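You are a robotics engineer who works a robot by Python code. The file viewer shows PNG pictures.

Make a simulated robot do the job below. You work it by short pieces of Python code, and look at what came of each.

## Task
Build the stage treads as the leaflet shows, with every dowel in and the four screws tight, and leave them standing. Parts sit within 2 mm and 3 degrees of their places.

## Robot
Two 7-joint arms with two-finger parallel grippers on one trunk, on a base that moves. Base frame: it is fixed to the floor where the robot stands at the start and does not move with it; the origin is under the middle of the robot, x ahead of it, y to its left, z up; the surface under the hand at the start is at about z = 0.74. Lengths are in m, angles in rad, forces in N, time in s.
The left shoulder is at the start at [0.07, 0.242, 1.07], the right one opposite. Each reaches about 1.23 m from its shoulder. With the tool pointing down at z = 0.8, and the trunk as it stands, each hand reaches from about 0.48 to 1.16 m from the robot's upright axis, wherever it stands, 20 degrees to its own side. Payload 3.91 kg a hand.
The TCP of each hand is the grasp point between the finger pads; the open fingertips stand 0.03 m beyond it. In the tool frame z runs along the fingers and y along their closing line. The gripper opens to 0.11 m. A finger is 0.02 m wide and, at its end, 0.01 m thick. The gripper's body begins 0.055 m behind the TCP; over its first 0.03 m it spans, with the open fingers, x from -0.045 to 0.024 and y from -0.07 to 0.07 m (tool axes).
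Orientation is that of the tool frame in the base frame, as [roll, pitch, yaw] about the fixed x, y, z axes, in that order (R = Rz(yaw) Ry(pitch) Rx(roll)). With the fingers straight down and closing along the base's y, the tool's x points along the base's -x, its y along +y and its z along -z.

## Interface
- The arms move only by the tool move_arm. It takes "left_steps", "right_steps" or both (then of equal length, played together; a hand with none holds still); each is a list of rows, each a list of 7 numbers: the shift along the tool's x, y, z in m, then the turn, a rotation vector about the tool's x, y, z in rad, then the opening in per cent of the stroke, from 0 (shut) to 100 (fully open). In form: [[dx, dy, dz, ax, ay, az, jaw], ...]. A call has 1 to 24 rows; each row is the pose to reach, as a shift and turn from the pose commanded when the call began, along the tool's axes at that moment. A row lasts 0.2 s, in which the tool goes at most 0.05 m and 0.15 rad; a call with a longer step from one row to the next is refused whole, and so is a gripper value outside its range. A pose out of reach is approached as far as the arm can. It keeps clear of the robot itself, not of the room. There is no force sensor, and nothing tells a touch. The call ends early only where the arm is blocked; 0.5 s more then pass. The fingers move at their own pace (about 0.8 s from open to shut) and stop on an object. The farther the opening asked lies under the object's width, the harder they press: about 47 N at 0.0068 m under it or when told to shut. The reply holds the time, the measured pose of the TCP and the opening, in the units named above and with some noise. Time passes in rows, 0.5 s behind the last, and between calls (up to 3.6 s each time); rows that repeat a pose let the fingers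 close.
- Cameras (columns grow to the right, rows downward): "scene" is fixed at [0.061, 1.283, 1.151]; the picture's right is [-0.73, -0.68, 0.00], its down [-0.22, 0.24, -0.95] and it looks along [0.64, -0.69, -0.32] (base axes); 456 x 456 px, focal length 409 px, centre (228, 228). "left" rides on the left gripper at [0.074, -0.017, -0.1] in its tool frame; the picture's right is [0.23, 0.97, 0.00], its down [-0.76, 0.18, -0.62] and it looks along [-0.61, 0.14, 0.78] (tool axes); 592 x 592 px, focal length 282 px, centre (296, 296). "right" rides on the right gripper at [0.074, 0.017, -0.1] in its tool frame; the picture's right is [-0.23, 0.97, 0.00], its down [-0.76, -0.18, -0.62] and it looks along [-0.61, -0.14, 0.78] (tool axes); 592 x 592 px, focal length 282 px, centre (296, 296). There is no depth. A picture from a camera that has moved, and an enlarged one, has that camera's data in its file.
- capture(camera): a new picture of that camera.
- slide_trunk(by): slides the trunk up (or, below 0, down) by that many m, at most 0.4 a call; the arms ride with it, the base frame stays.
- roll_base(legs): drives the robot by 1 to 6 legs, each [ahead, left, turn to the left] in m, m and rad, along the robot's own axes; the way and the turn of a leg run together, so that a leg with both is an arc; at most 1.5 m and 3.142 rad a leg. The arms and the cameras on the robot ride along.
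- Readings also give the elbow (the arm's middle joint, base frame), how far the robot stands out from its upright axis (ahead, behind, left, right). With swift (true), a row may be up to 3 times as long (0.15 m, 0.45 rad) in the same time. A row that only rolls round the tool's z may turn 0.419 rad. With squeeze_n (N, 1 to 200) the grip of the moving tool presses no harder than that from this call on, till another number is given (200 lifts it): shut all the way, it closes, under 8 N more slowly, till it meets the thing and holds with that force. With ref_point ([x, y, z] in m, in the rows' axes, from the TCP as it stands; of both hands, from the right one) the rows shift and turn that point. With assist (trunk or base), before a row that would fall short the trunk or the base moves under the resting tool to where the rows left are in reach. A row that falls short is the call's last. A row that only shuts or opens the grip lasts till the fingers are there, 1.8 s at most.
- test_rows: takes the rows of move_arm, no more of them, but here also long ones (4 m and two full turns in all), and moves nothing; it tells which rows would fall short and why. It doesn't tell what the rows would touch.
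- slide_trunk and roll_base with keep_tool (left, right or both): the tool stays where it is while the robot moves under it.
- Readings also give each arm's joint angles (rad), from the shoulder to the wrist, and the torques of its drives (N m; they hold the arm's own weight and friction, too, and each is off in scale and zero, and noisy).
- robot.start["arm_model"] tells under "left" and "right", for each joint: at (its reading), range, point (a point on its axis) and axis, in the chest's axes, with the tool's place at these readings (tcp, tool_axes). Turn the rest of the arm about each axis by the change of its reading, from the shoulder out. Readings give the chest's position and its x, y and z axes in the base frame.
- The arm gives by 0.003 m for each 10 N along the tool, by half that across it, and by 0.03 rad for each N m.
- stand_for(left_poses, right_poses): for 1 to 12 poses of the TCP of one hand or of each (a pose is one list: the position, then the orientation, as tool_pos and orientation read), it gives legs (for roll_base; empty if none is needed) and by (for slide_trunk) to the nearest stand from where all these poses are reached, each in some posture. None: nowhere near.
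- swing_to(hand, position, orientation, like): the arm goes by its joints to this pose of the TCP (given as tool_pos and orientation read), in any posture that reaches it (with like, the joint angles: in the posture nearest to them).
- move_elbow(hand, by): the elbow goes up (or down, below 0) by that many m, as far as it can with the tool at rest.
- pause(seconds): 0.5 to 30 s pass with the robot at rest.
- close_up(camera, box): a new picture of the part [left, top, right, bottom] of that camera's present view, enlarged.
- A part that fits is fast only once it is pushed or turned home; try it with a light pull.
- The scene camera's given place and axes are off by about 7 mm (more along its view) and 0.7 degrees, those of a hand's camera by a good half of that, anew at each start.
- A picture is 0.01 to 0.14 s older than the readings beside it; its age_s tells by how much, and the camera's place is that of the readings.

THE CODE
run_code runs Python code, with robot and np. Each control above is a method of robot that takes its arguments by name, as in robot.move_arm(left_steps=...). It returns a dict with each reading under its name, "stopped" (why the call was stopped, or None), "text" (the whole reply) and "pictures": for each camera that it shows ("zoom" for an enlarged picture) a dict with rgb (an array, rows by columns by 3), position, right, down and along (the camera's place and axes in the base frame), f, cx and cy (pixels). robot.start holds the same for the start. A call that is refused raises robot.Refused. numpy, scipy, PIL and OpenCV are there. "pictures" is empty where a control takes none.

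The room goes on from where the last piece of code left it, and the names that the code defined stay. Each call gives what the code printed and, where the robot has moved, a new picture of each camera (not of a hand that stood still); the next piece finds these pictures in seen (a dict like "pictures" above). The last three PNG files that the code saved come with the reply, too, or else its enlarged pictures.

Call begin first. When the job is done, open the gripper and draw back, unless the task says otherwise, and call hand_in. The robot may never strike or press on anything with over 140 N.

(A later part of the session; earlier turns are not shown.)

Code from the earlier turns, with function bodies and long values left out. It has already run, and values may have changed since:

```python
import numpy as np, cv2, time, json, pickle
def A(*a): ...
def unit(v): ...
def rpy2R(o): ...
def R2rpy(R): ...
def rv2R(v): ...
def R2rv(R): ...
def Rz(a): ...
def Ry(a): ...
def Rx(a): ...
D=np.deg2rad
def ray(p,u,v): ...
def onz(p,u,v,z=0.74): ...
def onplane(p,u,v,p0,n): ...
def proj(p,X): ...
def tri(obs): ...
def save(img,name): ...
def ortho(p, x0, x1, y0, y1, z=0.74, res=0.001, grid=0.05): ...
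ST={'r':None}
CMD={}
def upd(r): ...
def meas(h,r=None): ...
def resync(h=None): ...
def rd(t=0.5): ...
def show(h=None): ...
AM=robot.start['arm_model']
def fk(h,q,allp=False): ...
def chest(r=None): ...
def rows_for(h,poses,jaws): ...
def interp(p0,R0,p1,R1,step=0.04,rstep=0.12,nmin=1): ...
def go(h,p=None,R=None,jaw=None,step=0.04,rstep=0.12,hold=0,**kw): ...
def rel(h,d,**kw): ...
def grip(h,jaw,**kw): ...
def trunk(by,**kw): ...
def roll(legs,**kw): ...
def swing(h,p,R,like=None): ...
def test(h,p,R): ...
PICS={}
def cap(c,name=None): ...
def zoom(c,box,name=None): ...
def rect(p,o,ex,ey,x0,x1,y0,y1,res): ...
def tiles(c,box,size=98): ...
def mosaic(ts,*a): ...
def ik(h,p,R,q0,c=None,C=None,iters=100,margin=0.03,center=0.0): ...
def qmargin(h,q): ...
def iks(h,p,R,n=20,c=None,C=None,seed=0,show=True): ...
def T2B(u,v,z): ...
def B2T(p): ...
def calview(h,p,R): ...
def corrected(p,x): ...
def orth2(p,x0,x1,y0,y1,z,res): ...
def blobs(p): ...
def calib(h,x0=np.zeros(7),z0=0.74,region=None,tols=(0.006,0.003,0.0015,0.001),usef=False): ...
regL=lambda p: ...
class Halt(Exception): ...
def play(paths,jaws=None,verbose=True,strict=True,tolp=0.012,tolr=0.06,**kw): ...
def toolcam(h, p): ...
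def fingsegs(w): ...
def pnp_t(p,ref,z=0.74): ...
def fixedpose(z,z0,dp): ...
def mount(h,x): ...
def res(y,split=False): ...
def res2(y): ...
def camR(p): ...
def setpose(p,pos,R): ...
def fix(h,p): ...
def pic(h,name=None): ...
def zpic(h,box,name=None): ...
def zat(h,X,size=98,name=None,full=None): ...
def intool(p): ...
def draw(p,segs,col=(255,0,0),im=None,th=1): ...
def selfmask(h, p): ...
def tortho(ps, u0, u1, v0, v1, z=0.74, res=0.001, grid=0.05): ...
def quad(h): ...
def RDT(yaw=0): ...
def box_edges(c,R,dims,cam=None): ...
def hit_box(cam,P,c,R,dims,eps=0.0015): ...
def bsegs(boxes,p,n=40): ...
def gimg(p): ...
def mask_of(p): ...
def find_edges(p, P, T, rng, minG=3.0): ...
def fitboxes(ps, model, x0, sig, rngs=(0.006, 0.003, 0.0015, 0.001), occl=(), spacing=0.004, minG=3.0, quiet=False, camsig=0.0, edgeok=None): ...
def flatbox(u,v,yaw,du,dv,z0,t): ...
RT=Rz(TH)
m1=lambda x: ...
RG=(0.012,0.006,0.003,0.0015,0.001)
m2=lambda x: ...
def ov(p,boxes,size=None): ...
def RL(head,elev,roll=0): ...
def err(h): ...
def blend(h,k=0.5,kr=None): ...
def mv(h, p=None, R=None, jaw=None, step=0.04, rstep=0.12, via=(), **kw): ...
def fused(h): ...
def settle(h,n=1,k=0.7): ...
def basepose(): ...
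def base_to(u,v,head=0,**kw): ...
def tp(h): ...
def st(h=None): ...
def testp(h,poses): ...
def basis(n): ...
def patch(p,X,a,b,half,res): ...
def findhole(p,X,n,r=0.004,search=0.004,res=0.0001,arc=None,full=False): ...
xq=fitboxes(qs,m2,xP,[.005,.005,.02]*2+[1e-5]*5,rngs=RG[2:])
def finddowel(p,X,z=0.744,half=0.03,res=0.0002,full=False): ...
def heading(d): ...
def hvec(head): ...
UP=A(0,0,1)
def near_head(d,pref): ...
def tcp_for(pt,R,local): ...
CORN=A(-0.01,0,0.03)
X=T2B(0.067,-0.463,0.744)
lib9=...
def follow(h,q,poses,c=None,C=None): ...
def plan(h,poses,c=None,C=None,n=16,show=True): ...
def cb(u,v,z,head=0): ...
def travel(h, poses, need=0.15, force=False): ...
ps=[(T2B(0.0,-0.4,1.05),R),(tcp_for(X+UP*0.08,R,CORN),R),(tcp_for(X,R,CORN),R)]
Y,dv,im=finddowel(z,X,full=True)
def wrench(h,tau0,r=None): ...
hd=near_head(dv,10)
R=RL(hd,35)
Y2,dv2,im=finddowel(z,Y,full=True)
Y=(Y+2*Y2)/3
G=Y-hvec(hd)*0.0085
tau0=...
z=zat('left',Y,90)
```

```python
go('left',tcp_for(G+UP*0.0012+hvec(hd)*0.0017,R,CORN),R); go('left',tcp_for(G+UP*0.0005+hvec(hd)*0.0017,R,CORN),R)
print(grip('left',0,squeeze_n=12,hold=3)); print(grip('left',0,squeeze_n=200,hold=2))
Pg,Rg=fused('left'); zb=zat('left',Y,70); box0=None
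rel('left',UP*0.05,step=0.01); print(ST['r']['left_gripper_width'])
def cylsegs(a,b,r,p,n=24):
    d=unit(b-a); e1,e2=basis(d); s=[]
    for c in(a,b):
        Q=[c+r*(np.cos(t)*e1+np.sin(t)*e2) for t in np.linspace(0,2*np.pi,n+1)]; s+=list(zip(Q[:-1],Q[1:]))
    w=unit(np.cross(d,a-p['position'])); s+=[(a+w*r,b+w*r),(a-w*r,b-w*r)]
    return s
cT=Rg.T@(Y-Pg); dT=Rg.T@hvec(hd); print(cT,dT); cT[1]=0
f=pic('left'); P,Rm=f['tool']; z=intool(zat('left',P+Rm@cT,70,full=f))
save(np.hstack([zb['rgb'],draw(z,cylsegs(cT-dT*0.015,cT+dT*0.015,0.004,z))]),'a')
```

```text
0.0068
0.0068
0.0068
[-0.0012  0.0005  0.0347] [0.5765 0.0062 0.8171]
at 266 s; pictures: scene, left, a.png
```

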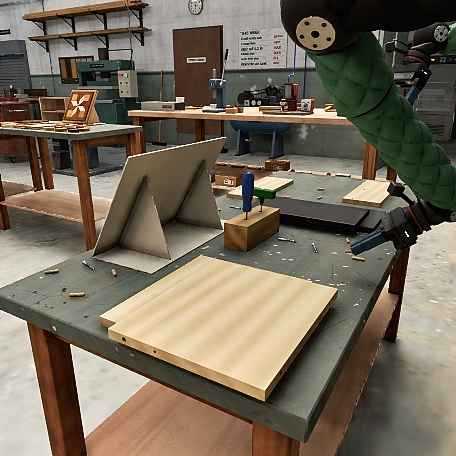

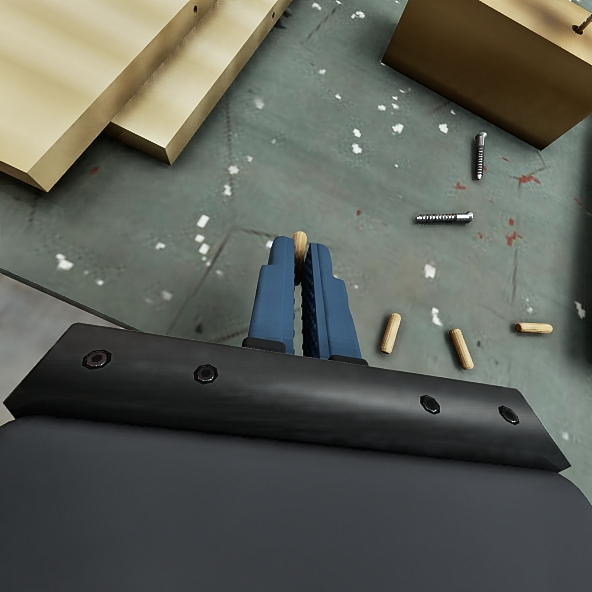

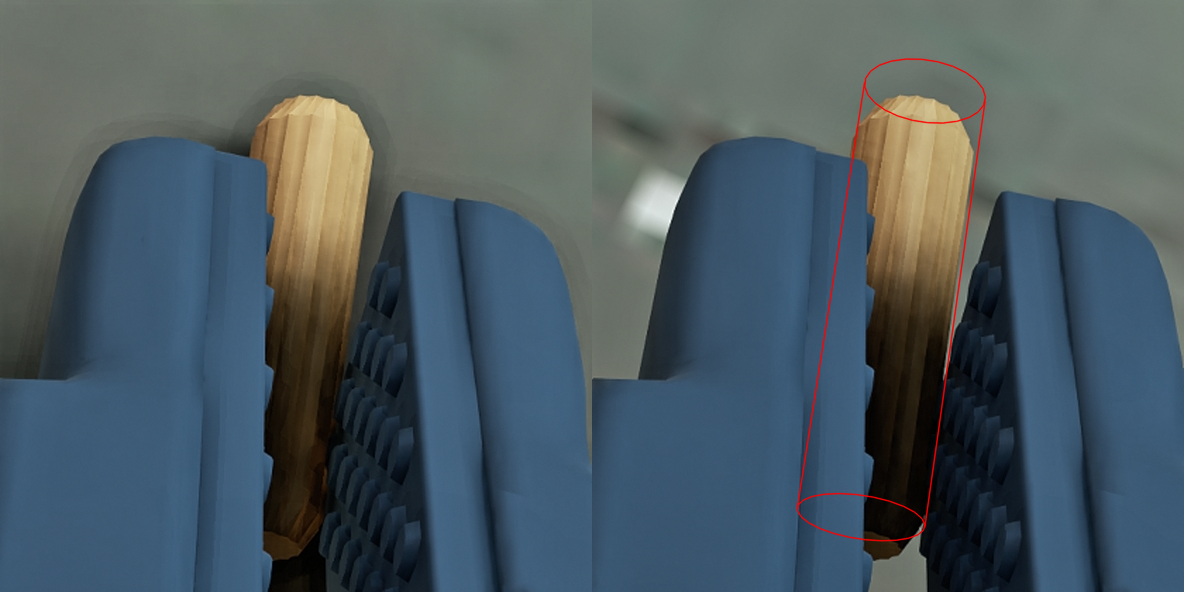

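```python
mv('left',CMD['left'][0]+UP*0.17); P,Rm=meas('left'); Xd=P+Rm@cT; print(B2T(Xd))
pr=Xd+hvec(hd-90)*0.12-UP*0.06; Rr_=RL(hd+90,0)
print(testp('right',[(pr+hvec(hd-90)*0.1+UP*0.1,RL(hd+90,30)),(pr,Rr_)]))
mv('right',pr+hvec(hd-90)*0.1+UP*0.1,RL(hd+90,30)); mv('right',pr,Rr_); st()
P,Rm=fused('left'); z=zat('right',P+Rm@cT,90); PICS['side1']=z
def finger_segs(P,Rm,w):
    return [(P+Rm@A(*a),P+Rm@A(*b)) for a,b in fingsegs(w)]
im=draw(z,cylsegs(P+Rm@(cT-dT*0.015),P+Rm@(cT+dT*0.015),0.004,z)); im=draw(z,finger_segs(P,Rm,0.0068),(0,255,0),im); save(im,'a')
```

```text
[ 0.0704 -0.4633  0.9639]
every row is in reach
left T [ 0.0439 -0.4719  0.9835] z [ 0.8   0.21 -0.57] x [0.55 0.15 0.82] w 0.0068 q [ 1.73  0.02 -2.16  2.12  0.75 -1.75 -0.64] elb [ 0.06 -0.13  1.37]
right T [ 0.1002 -0.5787  0.9037] z [-0.26  0.97 -0.  ] x [0. 0. 1.] w 0.11 q [ 0.28  0.71 -0.46  1.68 -0.83  1.41 -1.53] elb [-0.32 -0.94  0.92]
t 272.9 base [-0.544 -0.36   0.731] chest z 1.3101
at 273 s; pictures: scene, right, left, a.png
```

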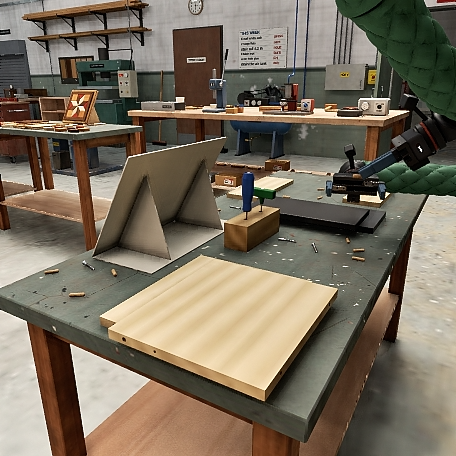

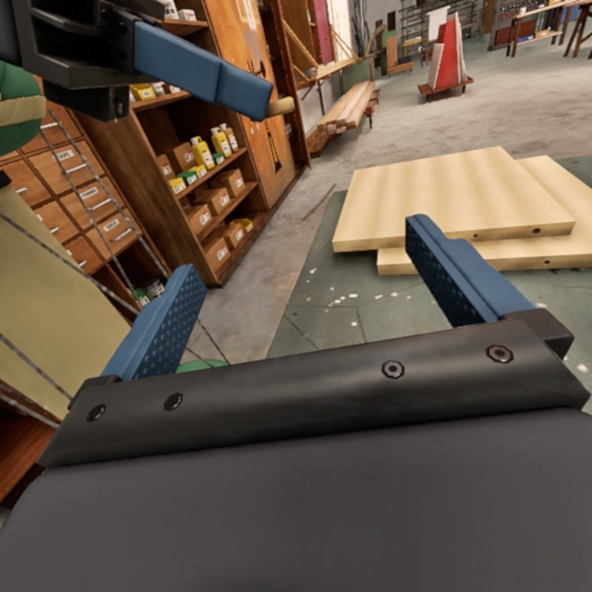

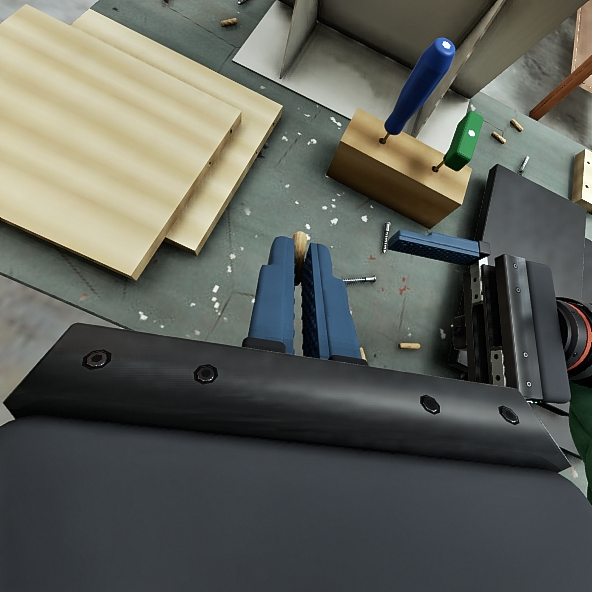

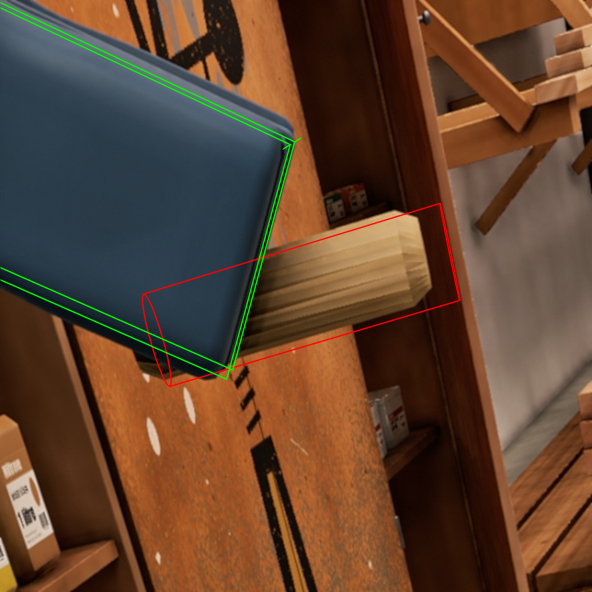

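```python
cT=cT-dT*0.002; dT=unit([dT[0],0,dT[2]]); tipT=cT+dT*0.015
mv('right',pr+hvec(hd-90)*0.12+UP*0.1,RL(hd+90,30))
cA,RA,dA=m2(xq)[1]; HA=cA+RA@A(0.1059,0.1612,0); ins=-RA[:,1]; hi=heading(ins); print(B2T(HA),hi)
Ri=RL(hi,35)
ps=[(T2B(0.2,0.08,1.05),Ri),(tcp_for(HA-ins*0.04+UP*0.03,Ri,tipT),Ri),(tcp_for(HA+ins*0.01,Ri,tipT),Ri)]
mv('left',CMD['left'][0]+UP*0.08)
print(travel('left',ps)); mv('left',*ps[1]); st('left')
Rb=RL(hi+180,78); Eb=HA+ins*0.3225
FC=A(0.01,0,0.03)
ps=[(tcp_for(Eb+ins*0.01+UP*0.25-hvec(0)*0.15,Rb,FC),Rb),(tcp_for(Eb+ins*0.01+UP*0.06,Rb,FC),Rb),(tcp_for(Eb+ins*0.003,Rb,FC),Rb)]
print(travel('right',ps)); mv('right',*ps[1],jaw=36); st('right')
```

```text
[0.2996 0.0165 0.7668] -90.15430728301206
swung, margin 0.66 every row is in reach
swing
left T [0.2988 0.097  0.8166] z [-0.01 -0.82 -0.57] x [ 0.   -0.57  0.82] w 0.0068 q [ 0.81  0.85 -0.97  1.06 -1.    1.35 -1.72] elb [-0.19  0.27  1.07]
t 287.8 base [-0.544 -0.36   0.731] chest z 1.3129
line
right T [ 0.2985 -0.3308  0.854 ] z [-0.    0.21 -0.98] x [0.   0.98 0.21] w 0.0389 q [ 0.96  0.35 -1.13  1.42 -2.05  1.48 -0.65] elb [-0.04 -0.75  1.03]
t 293.4 base [-0.544 -0.36   0.731] chest z 1.3145
at 293 s; pictures: scene, right, left
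```

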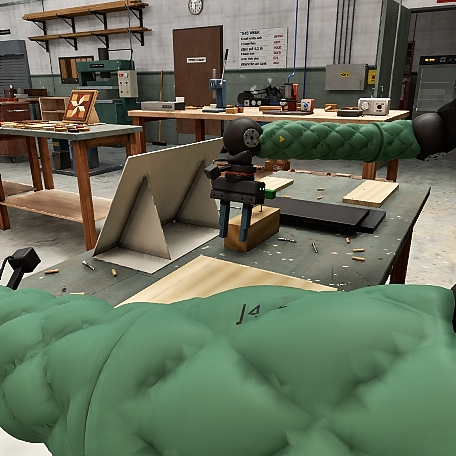

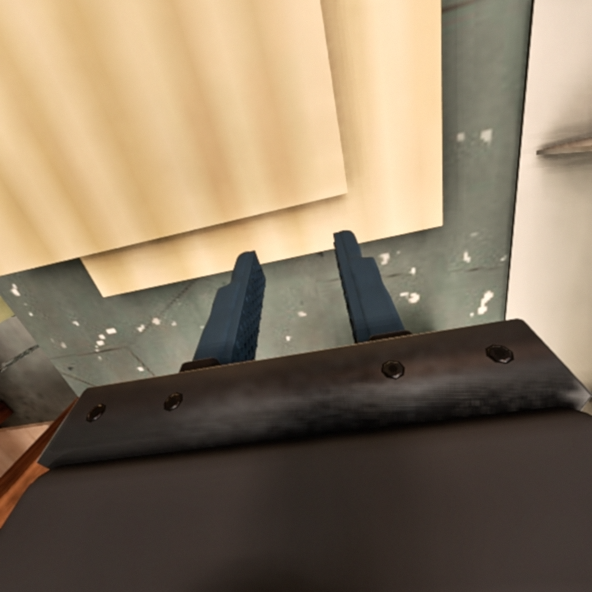

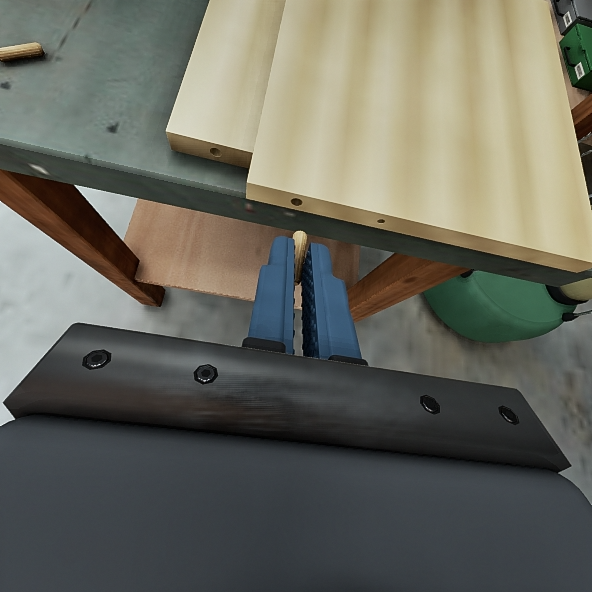

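```python
mv('right',tcp_for(Eb+ins*0.004,Rb,FC),Rb,step=0.015); settle('right'); go('right',tcp_for(Eb+ins*0.001,Rb,FC),Rb)
def near_on_ray(p,Y,prior):
    d=unit(Y-p['position']); return p['position']+d*((prior-p['position'])@d)
def see_hole(h,H,n,r=0.004,size=70,search=0.004):
    f=pic(h); z=zat(h,H,size,full=f); Y,sc,rr,im=findhole(z,H,n,r,search,full=True)
    return near_on_ray(z,Y,H),sc,z
mv('left',tcp_for(HA-ins*0.014,Ri,tipT),Ri,step=0.015); settle('left')
for d in(14,12,10):
    go('left',tcp_for(HA-ins*d*1e-3,Ri,tipT),Ri); Hh,sc,z=see_hole('left',HA,-ins); P,Rm=z['tool']
    print(d,sc.round(2),'hole-model',np.round(RT.T@(Hh-HA)*1000,2),'tip-hole',np.round(RT.T@(P+Rm@tipT-Hh)*1000,2))
im=draw(z,cylsegs(P+Rm@(cT-dT*0.015),P+Rm@tipT,0.004,z)); im=draw(z,cylsegs(Hh,Hh-ins*1e-5,0.004,z),(0,255,0),im); save(im,'a')
```

```text
14 0.95 hole-model [ 0.25 -0.25  0.13] tip-hole [-0.63 15.38  0.35]
12 0.94 hole-model [ 0.13 -0.88  0.56] tip-hole [-1.29 12.36 -0.61]
10 0.94 hole-model [ 0.35 -0.25  0.12] tip-hole [-1.37 10.72 -0.93]
at 299 s; pictures: scene, right, left, a.png
```

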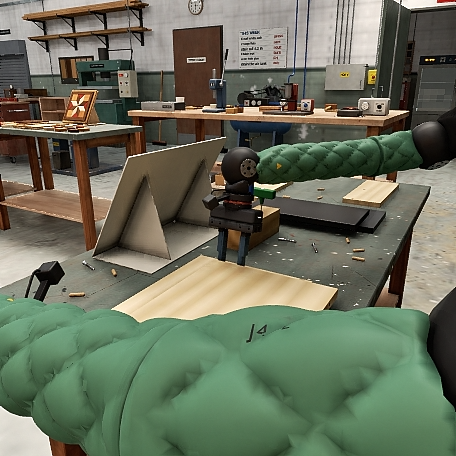

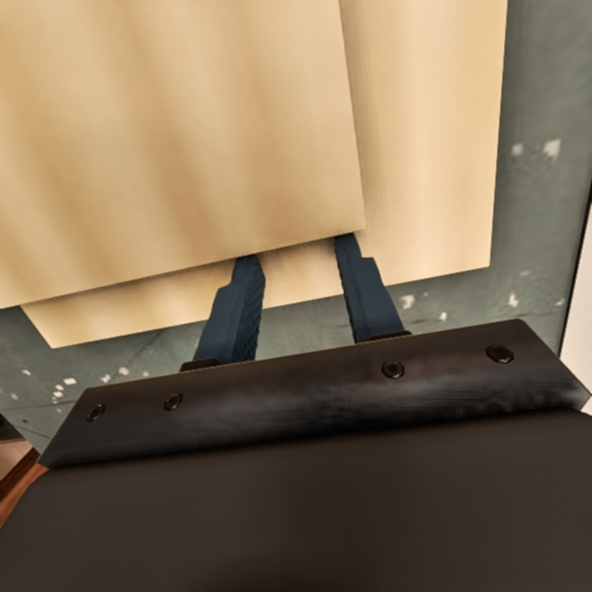

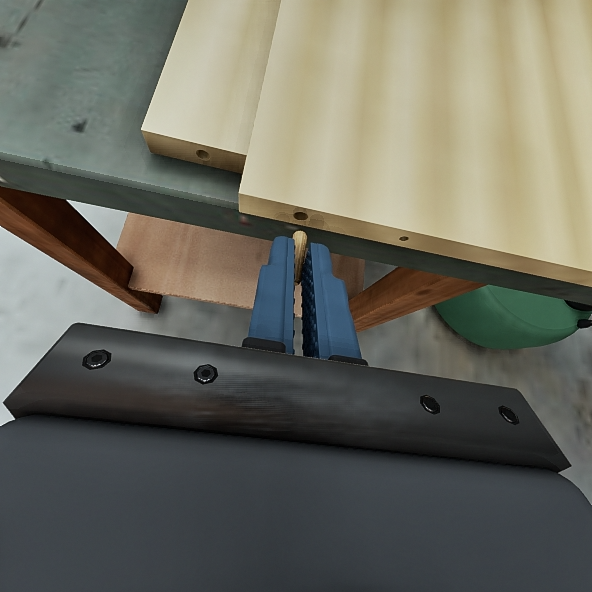

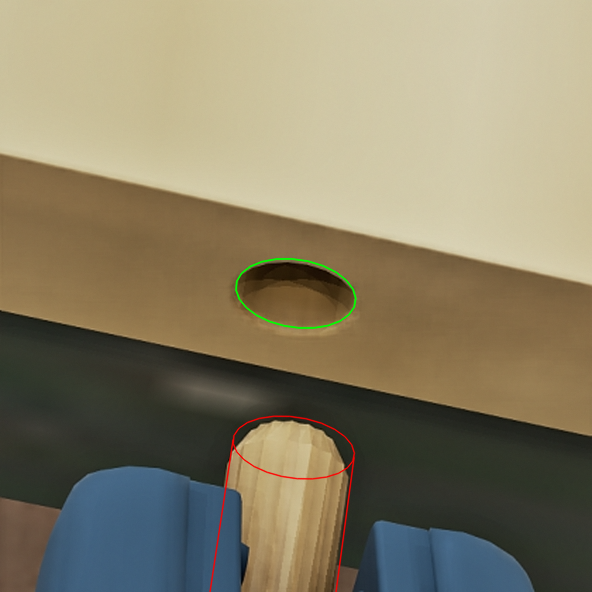

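```python
tipT=tipT+A(0,-0.0002,0)
off=np.zeros(3); e=P+Rm@tipT-Hh; off-= (e-ins*(e@ins))*0.8
for d in(6,4,3,2):
    go('left',tcp_for(HA-ins*d*1e-3+off,Ri,tipT),Ri); Hh,sc,z=see_hole('left',HA,-ins,search=0.002); P,Rm=z['tool']; e=P+Rm@tipT-Hh
    print(d,sc.round(2),'hole-model',np.round(RT.T@(Hh-HA)*1000,2),'tip-hole',np.round(RT.T@e*1000,2)); off-=(e-ins*(e@ins))*0.5
z1=z
tau0=np.array(ST['r']['left_joint torques']); taur=np.array(ST['r']['right_joint torques'])
for d in(1,0,-1,-2,-3,-4,-5,-6,-7,-8):
    go('left',tcp_for(HA-ins*d*1e-3+off,Ri,tipT),Ri,verbose=False); P,Rm=fused('left'); F=wrench('left',tau0)
    print(d,np.round(RT.T@(P+Rm@tipT-HA)*1000,1),np.round(F,1),np.round(wrench('right',taur),1),ST['r']['left_gripper_width'])
    if np.linalg.norm(F)>18: break
z=zat('left',HA,70); save(np.hstack([z1['rgb'],z['rgb']]),'a')
```

```text
6 0.91 hole-model [ 0.21 -0.41  0.22] tip-hole [-0.4   6.41  0.53]
4 0.74 hole-model [ 1.06 -0.19 -0.02] tip-hole [-0.38  4.2  -0.04]
3 0.76 hole-model [ 0.41  0.06 -0.09] tip-hole [-0.89  2.86 -0.22]
2 0.78 hole-model [ 0.42  0.11 -0.12] tip-hole [-0.85  2.81 -0.2 ]
1 [0.6 2.4 0.2] [ 0.9  0.8 -0.3] [ 0.6 -0.5  0.3] 0.0068
0 [-0.2  2.   1.9] [ 0.2  1.  -0.1] [-0.6 -0.2 -1. ] 0.0068
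-1 [ 1.2 -0.4  2.1] [ 0.6  0.4 -0.4] [ 0.5 -1.5  1.2] 0.0068
-2 [ 0.7 -2.1  0.8] [0.  0.2 0.2] [ 1.  -0.9  0. ] 0.0068
-3 [ 0.6 -2.4  0. ] [ 0.6 -0.4  0.8] [-0.7 -0.3  2. ] 0.0068
-4 [ 0.6 -2.4  0. ] [ 0.2 -0.8  0.7] [-0.6 -0.5 -1.8] 0.0068
-5 [ 1.3 -2.8 -0.6] [-0.3 -2.4  3.7] [-1.2 -0.5  0.3] 0.0068
-6 [ 1.3 -4.2  0.2] [-0.  -3.7  3.4] [-0.7  0.9  1. ] 0.0068
-7 [ 2.2 -5.1  1. ] [-1.3 -4.5  3.3] [-1.4  3.1  1.2] 0.0068
-8 [ 2.1 -5.3  1.1] [-1.5 -5.8  4.2] [-0.5  2.5  0.1] 0.0068
at 306 s; pictures: scene, left, a.png
```

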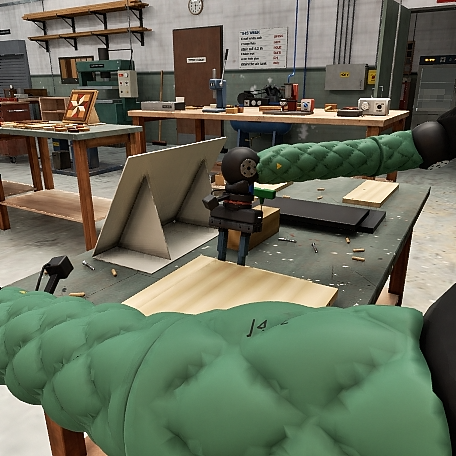

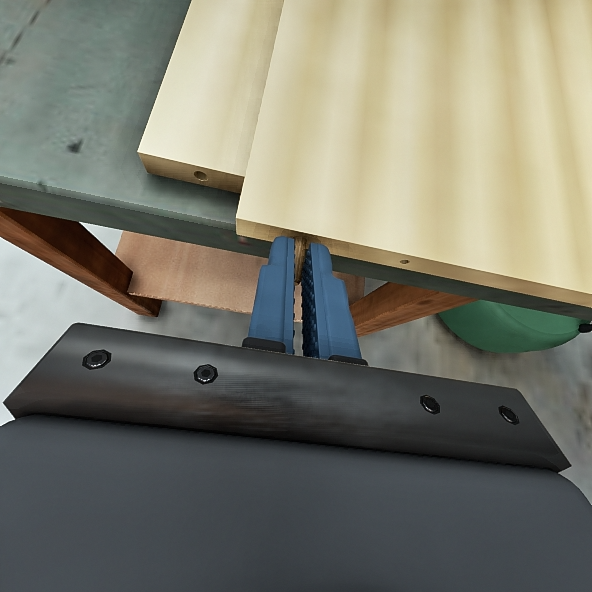

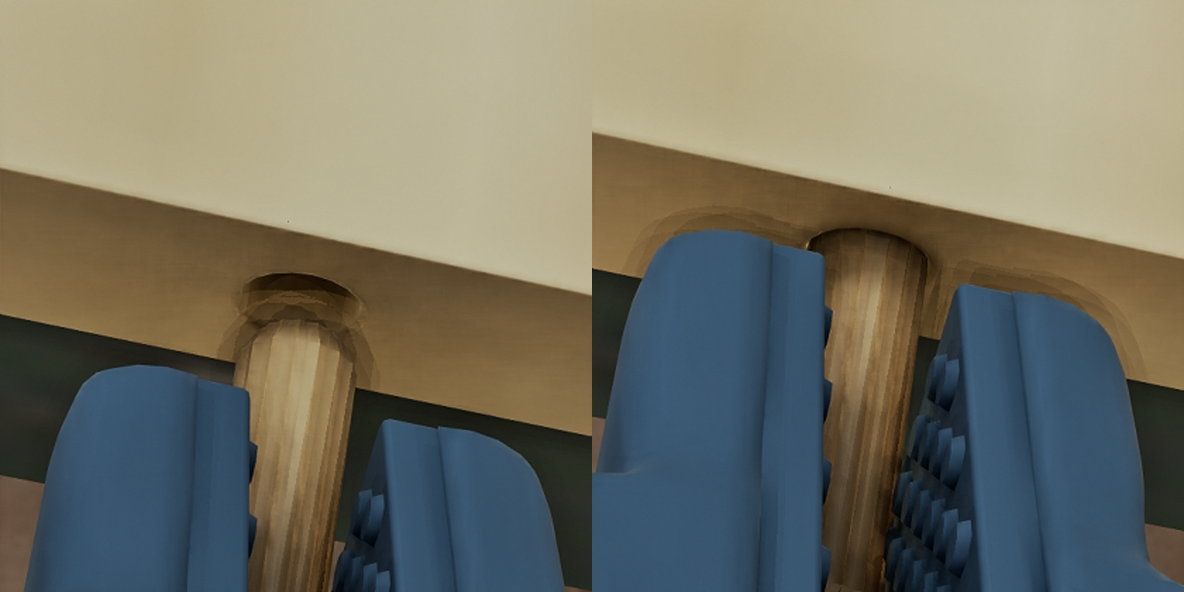

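```python
off+=RT@A(0.0002,0,-0.0007)
for d in(-9,-10,-11,-12,-13):
    go('left',tcp_for(HA-ins*d*1e-3+off,Ri,tipT),Ri,verbose=False); P,Rm=fused('left'); F=wrench('left',tau0); e=P+Rm@tipT-HA
    print(d,np.round(RT.T@e*1000,1),np.round(F,1),np.round(wrench('right',taur),1),ST['r']['left_gripper_width'])
    if np.linalg.norm(F)>25 or e@ins>0.009: break
go('left',tcp_for(HA+ins*(e@ins)+off,Ri,tipT),Ri,verbose=False)
grip('left',20,hold=2); rel('left',-ins*0.035,step=0.012); print(wrench('left',tau0))
z=zat('left',HA-ins*0.01,90)
im=z['rgb'].copy()
for s in(0.016,0.02,0.024): im=draw(z,cylsegs(HA-ins*s,HA-ins*(s+1e-5),0.004,z),(255,0,0),im)
save(im,'a')
```

```text
-9 [-0.1 -6.  -0.1] [ 0.2 -7.1  2.1] [0.5 2.9 1. ] 0.0068
-10 [-0.1 -6.1 -0.1] [ 0.1 -7.7  1.4] [ 1.  4. -1.] 0.0068
-11 [ 0.5 -7.1 -0.6] [-1.3 -8.1  1.8] [-0.9  5.4 -0.1] 0.0068
-12 [ 0.5 -7.5 -0.7] [-0.5 -8.7  2. ] [-1.4  4.6  1.1] 0.0068
-13 [ 0.8 -8.4  0. ] [  0.6 -10.2   1.4] [ 1.1  5.5 -1.2] 0.0068
[ 0.3862  0.784  -0.538 ]
at 310 s; pictures: scene, left, a.png
```

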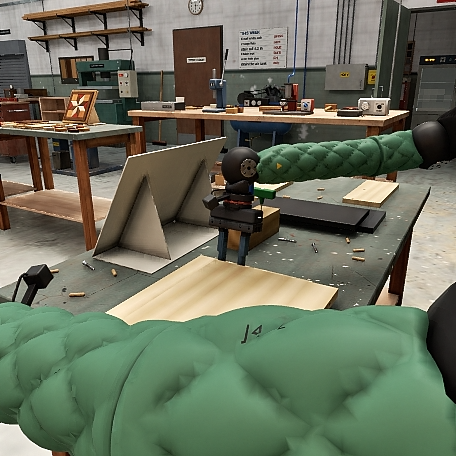

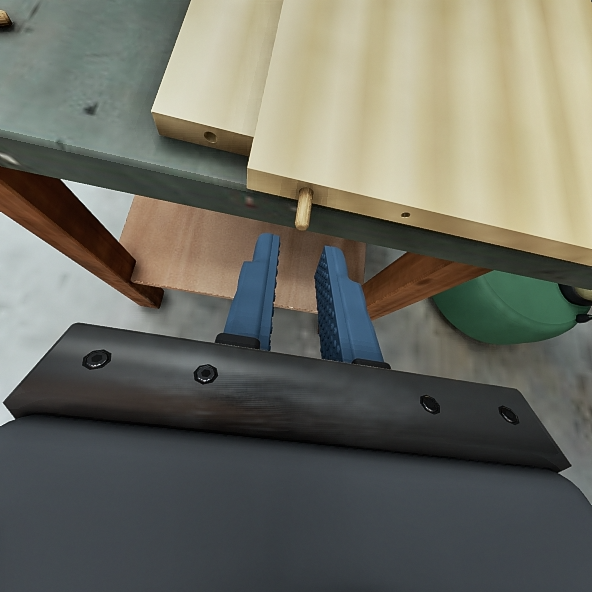

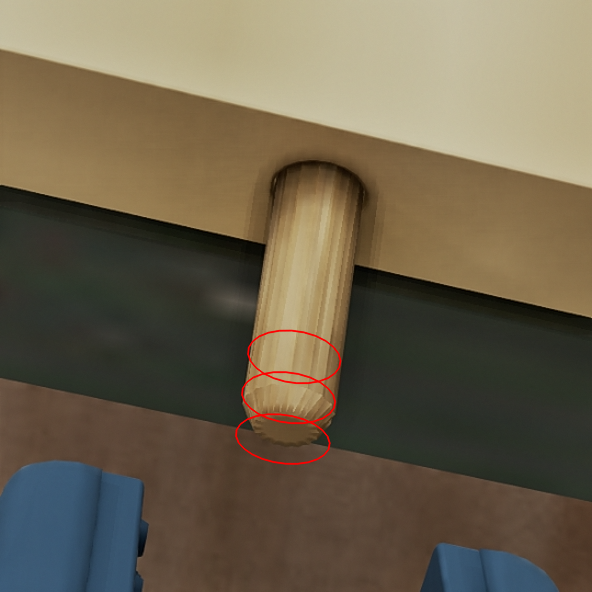

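```python
TIP=A(0,0,0.03)
Rp=RL(hi,15); mv('left',tcp_for(HA-ins*0.032,Rp,TIP),Rp,jaw=0); settle('left'); go('left',tcp_for(HA-ins*0.027,Rp,TIP),Rp)
tau0=np.array(ST['r']['left_joint torques'])
d=0.027
for i in range(30):
    d-=0.002
    go('left',tcp_for(HA-ins*d,Rp,TIP),Rp,verbose=False,tolp=0.04); P,Rm=meas('left'); F=wrench('left',tau0); e=P+Rm@TIP-HA
    eb=meas('right')[0]-CMD['right'][0]
    print(round(d*1000),np.round(RT.T@e*1000,1),np.round(F,1),np.round(wrench('right',taur),1),np.round(RT.T@eb*1000,1),ST['r']['left_gripper_width'])
    if np.linalg.norm(F)>45: break
go('left',tcp_for(HA-ins*0.045+UP*0.0,Rp,TIP),Rp,step=0.01)
mv('left',tcp_for(HA-ins*0.05,Ri,TIP),Ri,jaw=20)
z=zat('left',HA-ins*0.01,90); xq2=fitboxes(quad('left'),m2,xq,[.005,.005,.02]*2+[1e-5]*5,rngs=RG[1:]); print(xq2-xq)
cA,RA,dA=m2(xq2)[1]; HA=cA+RA@A(0.1059,0.1612,0)
im=z['rgb'].copy()
for s in(0.008,0.012,0.016): im=draw(z,cylsegs(HA-ins*s,HA-ins*(s+1e-5),0.0026,z),(255,0,0),im)
save(im,'a')
```

```text
25 [-2.3 25.8 -1.4] [ 0.6 -0.1  0.4] [-1.2  2.7  0.2] [-0.3 -0.3 -0.3] 0.0
23 [ 0.1 24.1 -0.4] [ 0.4 -2.4 -0.7] [-1.7  2.   0.2] [-0.2 -0.3 -0.3] 0.0
21 [ 0.1 24.  -0.4] [ 1.2 -5.1 -1.6] [-1.1  3.5  0.4] [-0.2 -0.3 -0.3] 0.0
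19 [-0.  23.8 -0.4] [  1.4 -10.3  -1.6] [-0.3  3.7 -0.8] [-0.1 -0.3 -0.4] 0.0
17 [-1.4 21.7  0.7] [ -1.4 -11.5   0.7] [-0.4  6.7  1.7] [-0.2 -1.6  0.4] 0.0
15 [-0.1 20.7  1.2] [ -0.9 -13.    1.5] [-0.5  7.9  0.9] [ 1.4 -3.  -0.2] 0.0
13 [-0.6 19.5  1. ] [  0.4 -16.1  -2.1] [ 0.4  9.4 -0. ] [ 1.4 -3.2 -0.1] 0.0
11 [-1.4 17.3  0.5] [ -1.  -16.2  -2.5] [-0.1 10.7 -0.1] [ 0.2 -3.4 -0.8] 0.0
9 [-1.  15.7 -0.5] [ -1.5 -18.4  -2.2] [ 0.1 11.3  2.6] [ 0.1 -3.9 -0.7] 0.0
7 [-1.  15.4 -0.2] [ -2.1 -19.4  -2.5] [-0.7 13.   0.2] [-0.2 -3.8 -1.6] 0.0
5 [-2.2 14.   0.2] [ -1.5 -21.5  -1.9] [ 0.4 18.1 -3. ] [ 0.5 -5.4 -0.8] 0.0
3 [-2.5 13.5  1.1] [ -1.  -22.7   0.5] [-0.7 16.8  1. ] [ 0.5 -5.9 -2. ] 0.0
1 [-2.1 10.6  0.2] [ -0.4 -24.1  -1.9] [-0.9 18.1  0.5] [ 0.3 -6.3 -1.7] 0.0
-1 [-2.  10.8  0.1] [ -0.9 -26.7   1.7] [-1.5 21.7  1.9] [ 1.2 -7.2 -0.1] 0.0
-3 [-0.7  8.6  0.6] [ -0.9 -27.7   2.2] [ 1.1 22.6  1.6] [ 1.7 -6.2 -0. ] 0.0
-5 [-0.   8.8  0. ] [  0.4 -28.6   1.9] [-1.5 23.6  0.4] [ 1.8 -6.6 -0.1] 0.0
-7 [-1.1  6.5  0.1] [ -1.8 -29.7   2.6] [-0.9 26.  -0.5] [ 2.2 -7.5 -0.2] 0.0
-9 [-1.6  5.   0.1] [ -0.7 -31.3   1.9] [ 0.2 27.  -0.4] [ 2.2 -8.  -0.2] 0.0
-11 [-0.5  5.7 -0.3] [ -1.6 -32.6   2.7] [-1.7 27.5  0.3] [-0.2 -7.5 -0.7] 0.0
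-13 [-1.2  3.8 -1.4] [  2.4 -35.6  -0.8] [-1.3 30.1  1.4] [-0.3 -7.9 -0.6] 0.0
-15 [-0.6  2.8  0.2] [ -1.4 -35.    2.4] [-0.8 31.8  0.2] [ 1.3 -9.9 -1.5] 0.0
-17 [-1.7  1.4  0.4] [  0.3 -37.6   2.4] [-0.7 33.4  0.7] [  2.2 -11.3  -1.5] 0.0
-19 [-0.6  0.1 -1.4] [ -2.  -38.    1.1] [-1.2 32.7  3.2] [  2.3 -11.5  -1.6] 0.0
-21 [-0.  -2.4 -0.2] [ -0.2 -39.8   1.7] [-0.5 36.1 -1.1] [  1.9 -11.9  -1.2] 0.0
-23 [-1.4 -3.1  0.1] [ -1.4 -42.    3.4] [-0.5 37.3 -1.8] [  0.7 -12.   -0.9] 0.0
-25 [-1.  -3.5 -0.2] [  1.2 -43.3   2.8] [ 1.1 39.8  0. ] [  2.1 -12.8  -1.4] 0.0
-27 [ 0.3 -4.9 -0.3] [ -0.2 -47.1   2. ] [-1.5 41.3  1.6] [  2.2 -13.4  -1.5] 0.0
fit n 220 med mm 0.037 sd [0.5  0.45 4.   0.15 0.07 0.98 0.01 0.01 0.01 0.01 0.01]
[ 0.0006 -0.0008  0.0016  0.0004 -0.0029  0.0122  0.     -0.     -0.      0.     -0.    ]
at 328 s; pictures: scene, left, a.png
```

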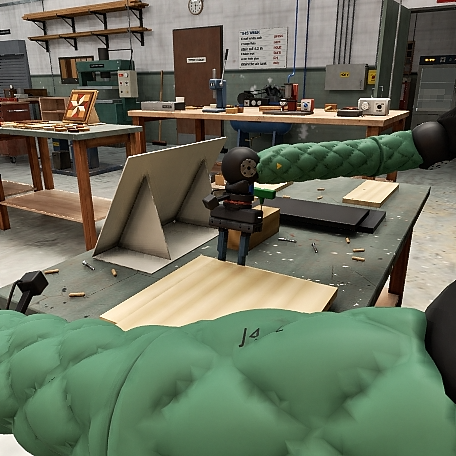

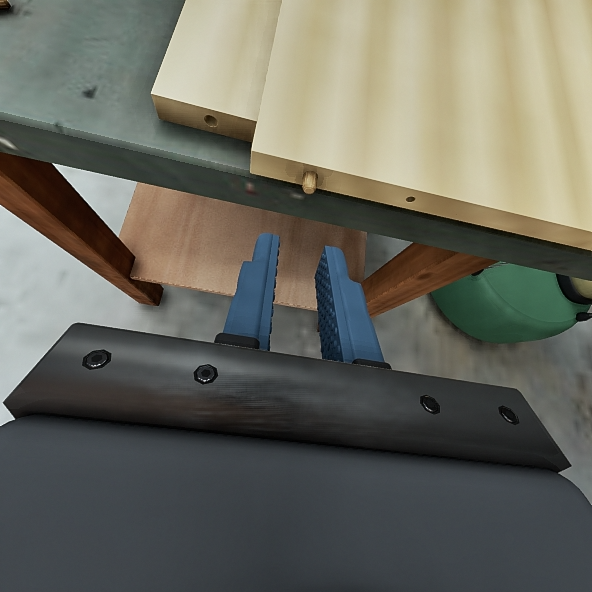

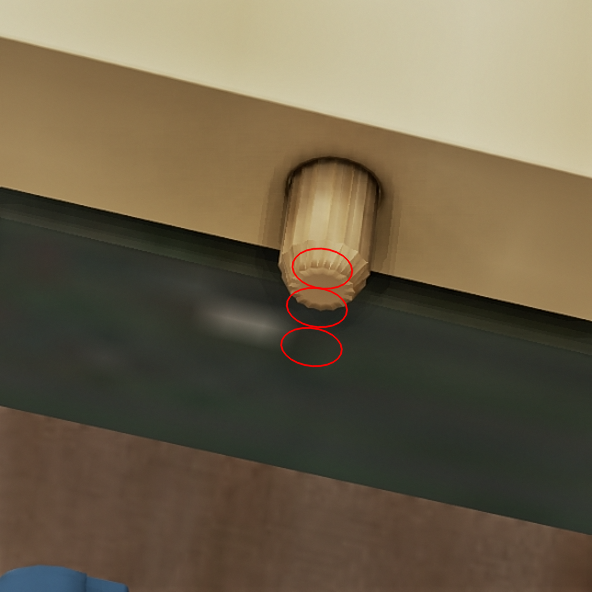

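```python
def tq(h,n=3):
    return np.mean([np.array(go(h,verbose=False,tolp=0.06)[h+'_joint torques']) for i in range(n)],0)
def press(h,pt,dirv,R,local,Fmax,step=0.002,maxd=0.06,log=None,other=None,lat=25):
    # from pt push along dirv until the force reaches Fmax; returns measured advance
    tau0=tq(h,2); d=0; f=0; p0=meas(h)[0]; dT_=RT.T@dirv
    while d<maxd:
        d+=step*(2 if 8<f<Fmax-12 else 1)
        r=go(h,tcp_for(pt+dirv*d,R,local),R,verbose=False,tolp=0.05,tolr=0.15); F=wrench(h,tau0); f=F@dT_
        adv=(meas(h)[0]+meas(h)[1]@local-pt)@dirv
        if log is not None: log.append((round(d*1000,1),round(adv*1000,1),round(f,1))+((round((meas(other)[0]-CMD[other][0])@dirv*1000,1),) if other else ()))
        if f>Fmax: break
        if np.linalg.norm(F-f*dT_)>lat: print('side force',F); break
    return adv,f
mv('left',tcp_for(HA-ins*0.016,Rp,TIP),Rp,jaw=0,step=0.015); settle('left')
lg=[]; print(press('left',HA-ins*0.016,ins,Rp,TIP,60,log=lg,other='right',maxd=0.07)); print([tuple(map(float,l)) for l in lg])
go('left',tcp_for(HA-ins*0.045,Rp,TIP),Rp,step=0.01)
mv('left',tcp_for(HA-ins*0.05,Ri,TIP),Ri,jaw=20)
z=zat('left',HA-ins*0.01,90); xq2=fitboxes(quad('left'),m2,xq2,[.005,.005,.02]*2+[1e-5]*5,rngs=RG[1:]); print(xq2-xq)
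cA,RA,dA=m2(xq2)[1]; HA=cA+RA@A(0.1059,0.1612,0)
im=z['rgb'].copy()
for s in(0.0,0.010): im=draw(z,cylsegs(HA-ins*s,HA-ins*(s+1e-5),0.0026 if s else 0.004,z),(255,0,0),im)
save(im,'a')
```

```text
(np.float64(0.0245921296552972), np.float64(60.89033502022813))
[(2.0, 0.6, 0.0, -1.4), (4.0, 2.8, 0.0, -1.4), (6.0, 4.6, 0.8, -1.3), (8.0, 4.8, 6.8, -1.4), (10.0, 6.0, 8.1, -1.1), (14.0, 6.8, 13.5, 2.2), (18.0, 9.1, 17.5, 4.4), (22.0, 10.3, 22.7, 5.2), (26.0, 12.6, 27.0, 7.7), (30.0, 13.9, 32.7, 9.5), (34.0, 15.5, 35.6, 10.1), (38.0, 16.7, 40.4, 12.0), (42.0, 18.2, 47.8, 14.4), (46.0, 20.9, 51.2, 14.8), (48.0, 22.2, 53.5, 16.5), (50.0, 22.3, 55.7, 16.9), (52.0, 24.3, 57.1, 17.4), (54.0, 24.6, 60.9, 18.0)]
fit n 223 med mm 0.063 sd [0.47 0.43 3.84 0.15 0.08 0.98 0.01 0.01 0.01 0.01 0.01]
[ 0.0006 -0.0005  0.0021 -0.0006 -0.003   0.0163  0.     -0.     -0.     -0.     -0.    ]
at 344 s; pictures: scene, left, a.png
```

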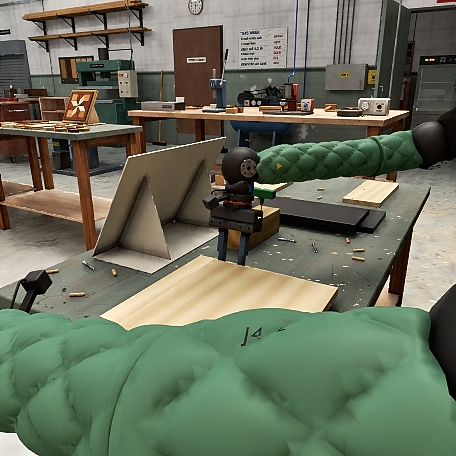

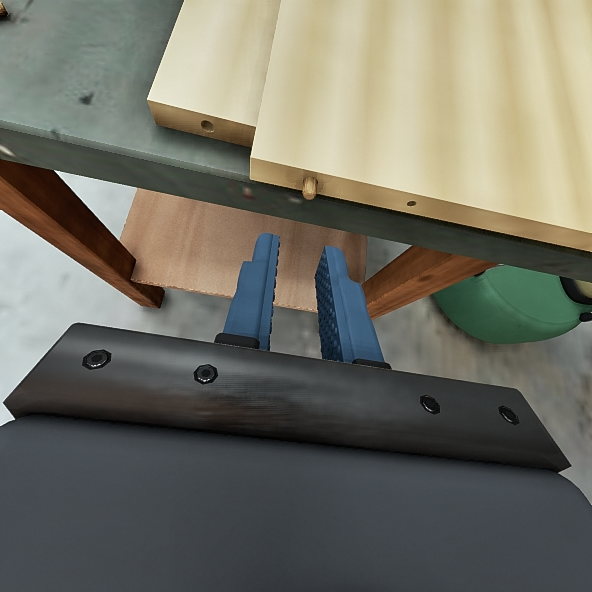

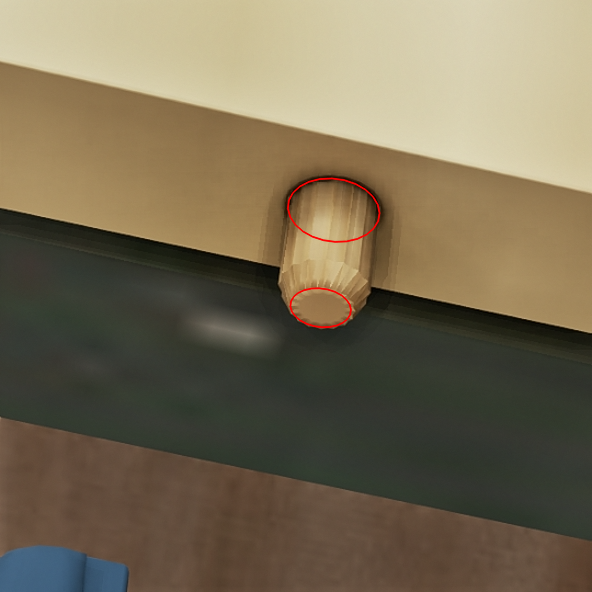

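```python
mv('left',T2B(0.25,0.15,1.0),RL(-90,45)); 
rel('right',ins*0.006); mv('right',CMD['right'][0]+UP*0.1)
Rh=RL(0,72); cB,RB,dB=m2(xq2)[0]; print(B2T(cB),B2T(cA))
p1=tcp_for(T2B(0.413,-0.17,0.745),Rh,CORN)
ps=[(T2B(0.3,-0.2,0.92),Rh),(p1+UP*0.06,Rh),(p1,Rh),(p1-hvec(0)*0.13,Rh)]
print(testp('right',ps)); print(follow('right',np.array(ST['r']['right_joint angles']),ps))
```

```text
[ 0.2581 -0.1846  0.7489] [ 0.1927 -0.1474  0.7668]
every row is in reach
(np.float64(0.31415976829423226), [array([ 1.3362,  0.1791, -1.6463,  1.4014, -2.0907,  1.3293,  1.3177]), array([ 1.2889, -0.0399, -1.7047,  0.8634, -1.9962,  1.1258,  1.0521]), array([ 1.2279, -0.0873, -1.7299,  0.746 , -2.0019,  1.0525,  1.0133]), array([ 1.253 ,  0.0745, -1.8125,  1.2353, -2.1284,  1.1435,  1.3745])], np.float64(1.1268435733709183))
at 348 s; pictures: scene, right, left
```

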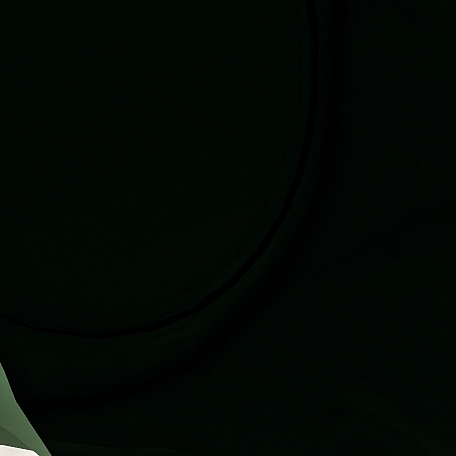

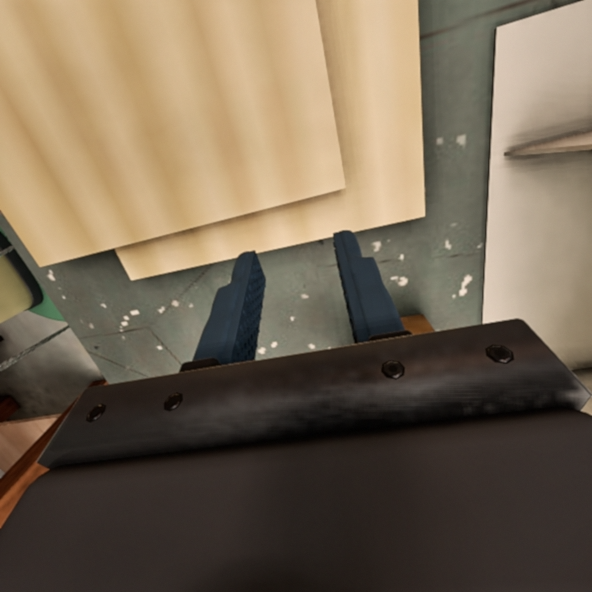

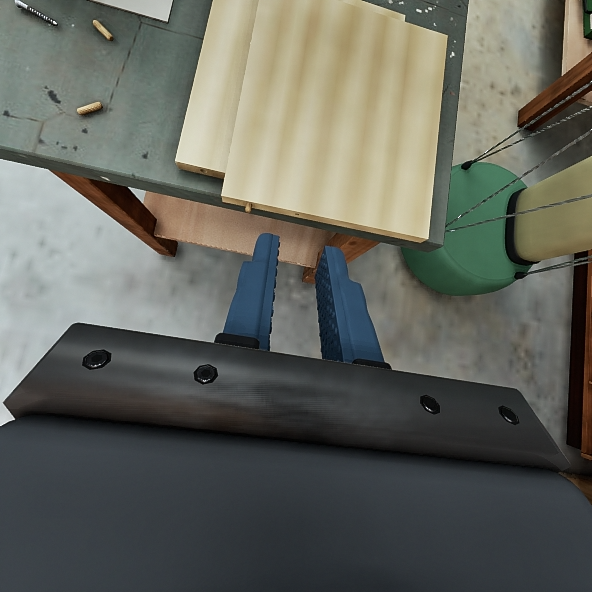

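```python
mv('left',T2B(0.05,0.1,1.05),RL(-60,60))
mv('right',*ps[0],jaw=75); mv('right',*ps[1]); mv('right',*ps[2],step=0.015); tau0=tq('right',2)
for i in range(4):
    rel('right',-hvec(0)*0.03,step=0.008); print(np.round(wrench('right',tau0),1),tp('right'))
rel('right',hvec(0)*0.01); mv('right',CMD['right'][0]+UP*0.08); mv('right',T2B(0.1,-0.2,1.05),RL(0,65))
x0=xq2.copy(); x0[[0,3]]-=0.108
xq3=fitboxes(quad('right')+quad('left'),m2,x0,[.01,.01,.05]*2+[1e-5]*5,rngs=RG); print(xq3); save(ov(pic('right'),m2(xq3)),'a')
```

```text
[-5.4 -0.1 -1.2] [ 0.3854 -0.1703  0.7771]
[-8.8  1.1 -3.8] [ 0.3551 -0.1726  0.7786]
[-7.   1.5 -6.6] [ 0.3255 -0.1705  0.7788]
off right [ 0.003  -0.0006  0.0029] [ 0.0026 -0.0054 -0.0047]
[-6.8 -1.  -4.7] [ 0.296  -0.1712  0.7795]
fit n 551 med mm 0.062 sd [0.06 0.07 0.53 0.06 0.05 0.45 0.01 0.01 0.01 0.01 0.01]
[ 0.1513 -0.1843 -0.0058  0.0851 -0.1466  0.0097  0.2811  0.3226  0.0178  0.281   0.3225]
at 366 s; pictures: scene, right, left, a.png
```

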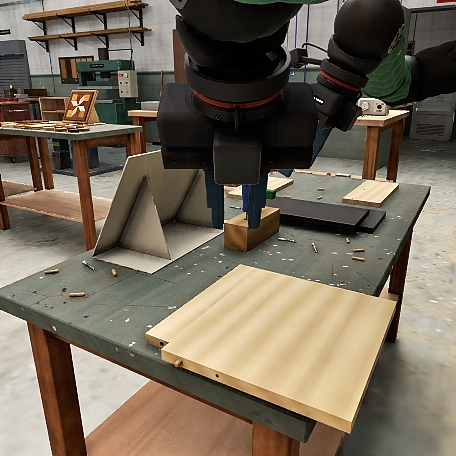

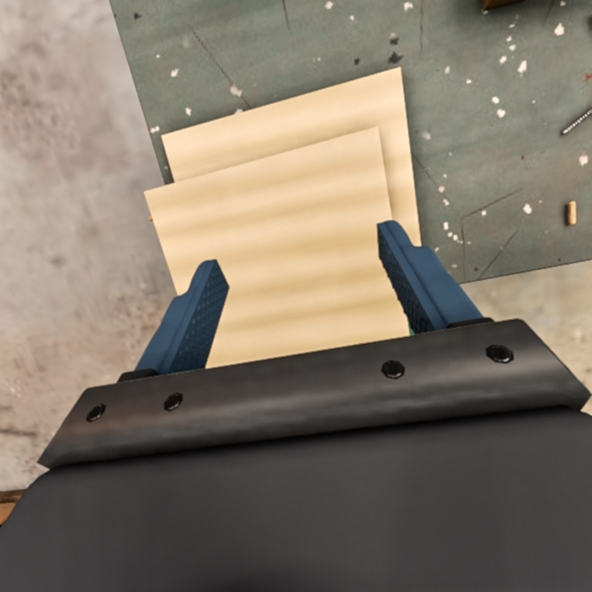

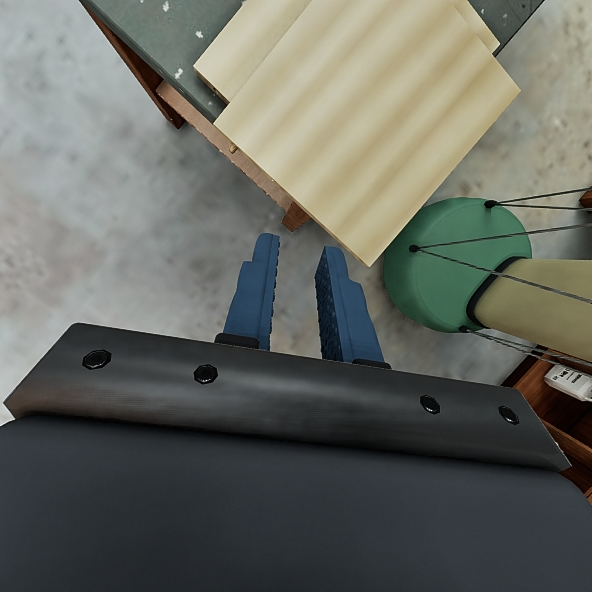

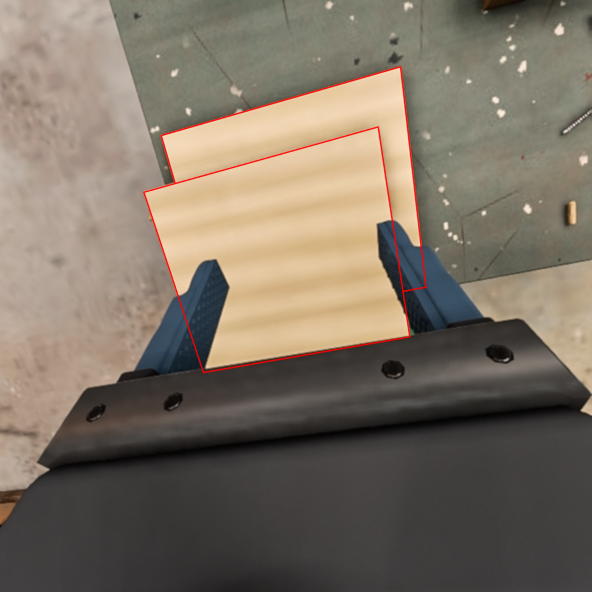

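```python
pl=pic('left'); print([np.round(B2T(onz(pl,*uv,0.0)),2) for uv in[(500,385),(555,345),(580,222)]]); print(ST['r']['stands out'])
mv('left',T2B(0.0,0.05,1.15),RL(-30,65))
mv('right',T2B(0.0,-0.7,1.15),RL(30,65))
print(testp('right',[(T2B(-0.1,-0.95,1.2),RL(-60,50)),(T2B(-0.15,-1.0,1.2),RL(-110,40))]))
```

```text
[array([-1.2 , -0.16,  0.  ]), array([-1.28, -0.49,  0.  ]), array([-0.92, -0.95,  0.  ])]
[0.689, 0.27, 0.872, 0.413]
right hand would fall short: row 1, 2 (row 1: joint 4 at its end (1 is at the shoulder); short by 0.207 m and 1.204 rad; another posture of the arm reaches the last pose; with assist the robot looks for a place from which the rows are in reach)
at 373 s; pictures: scene, right, left
```

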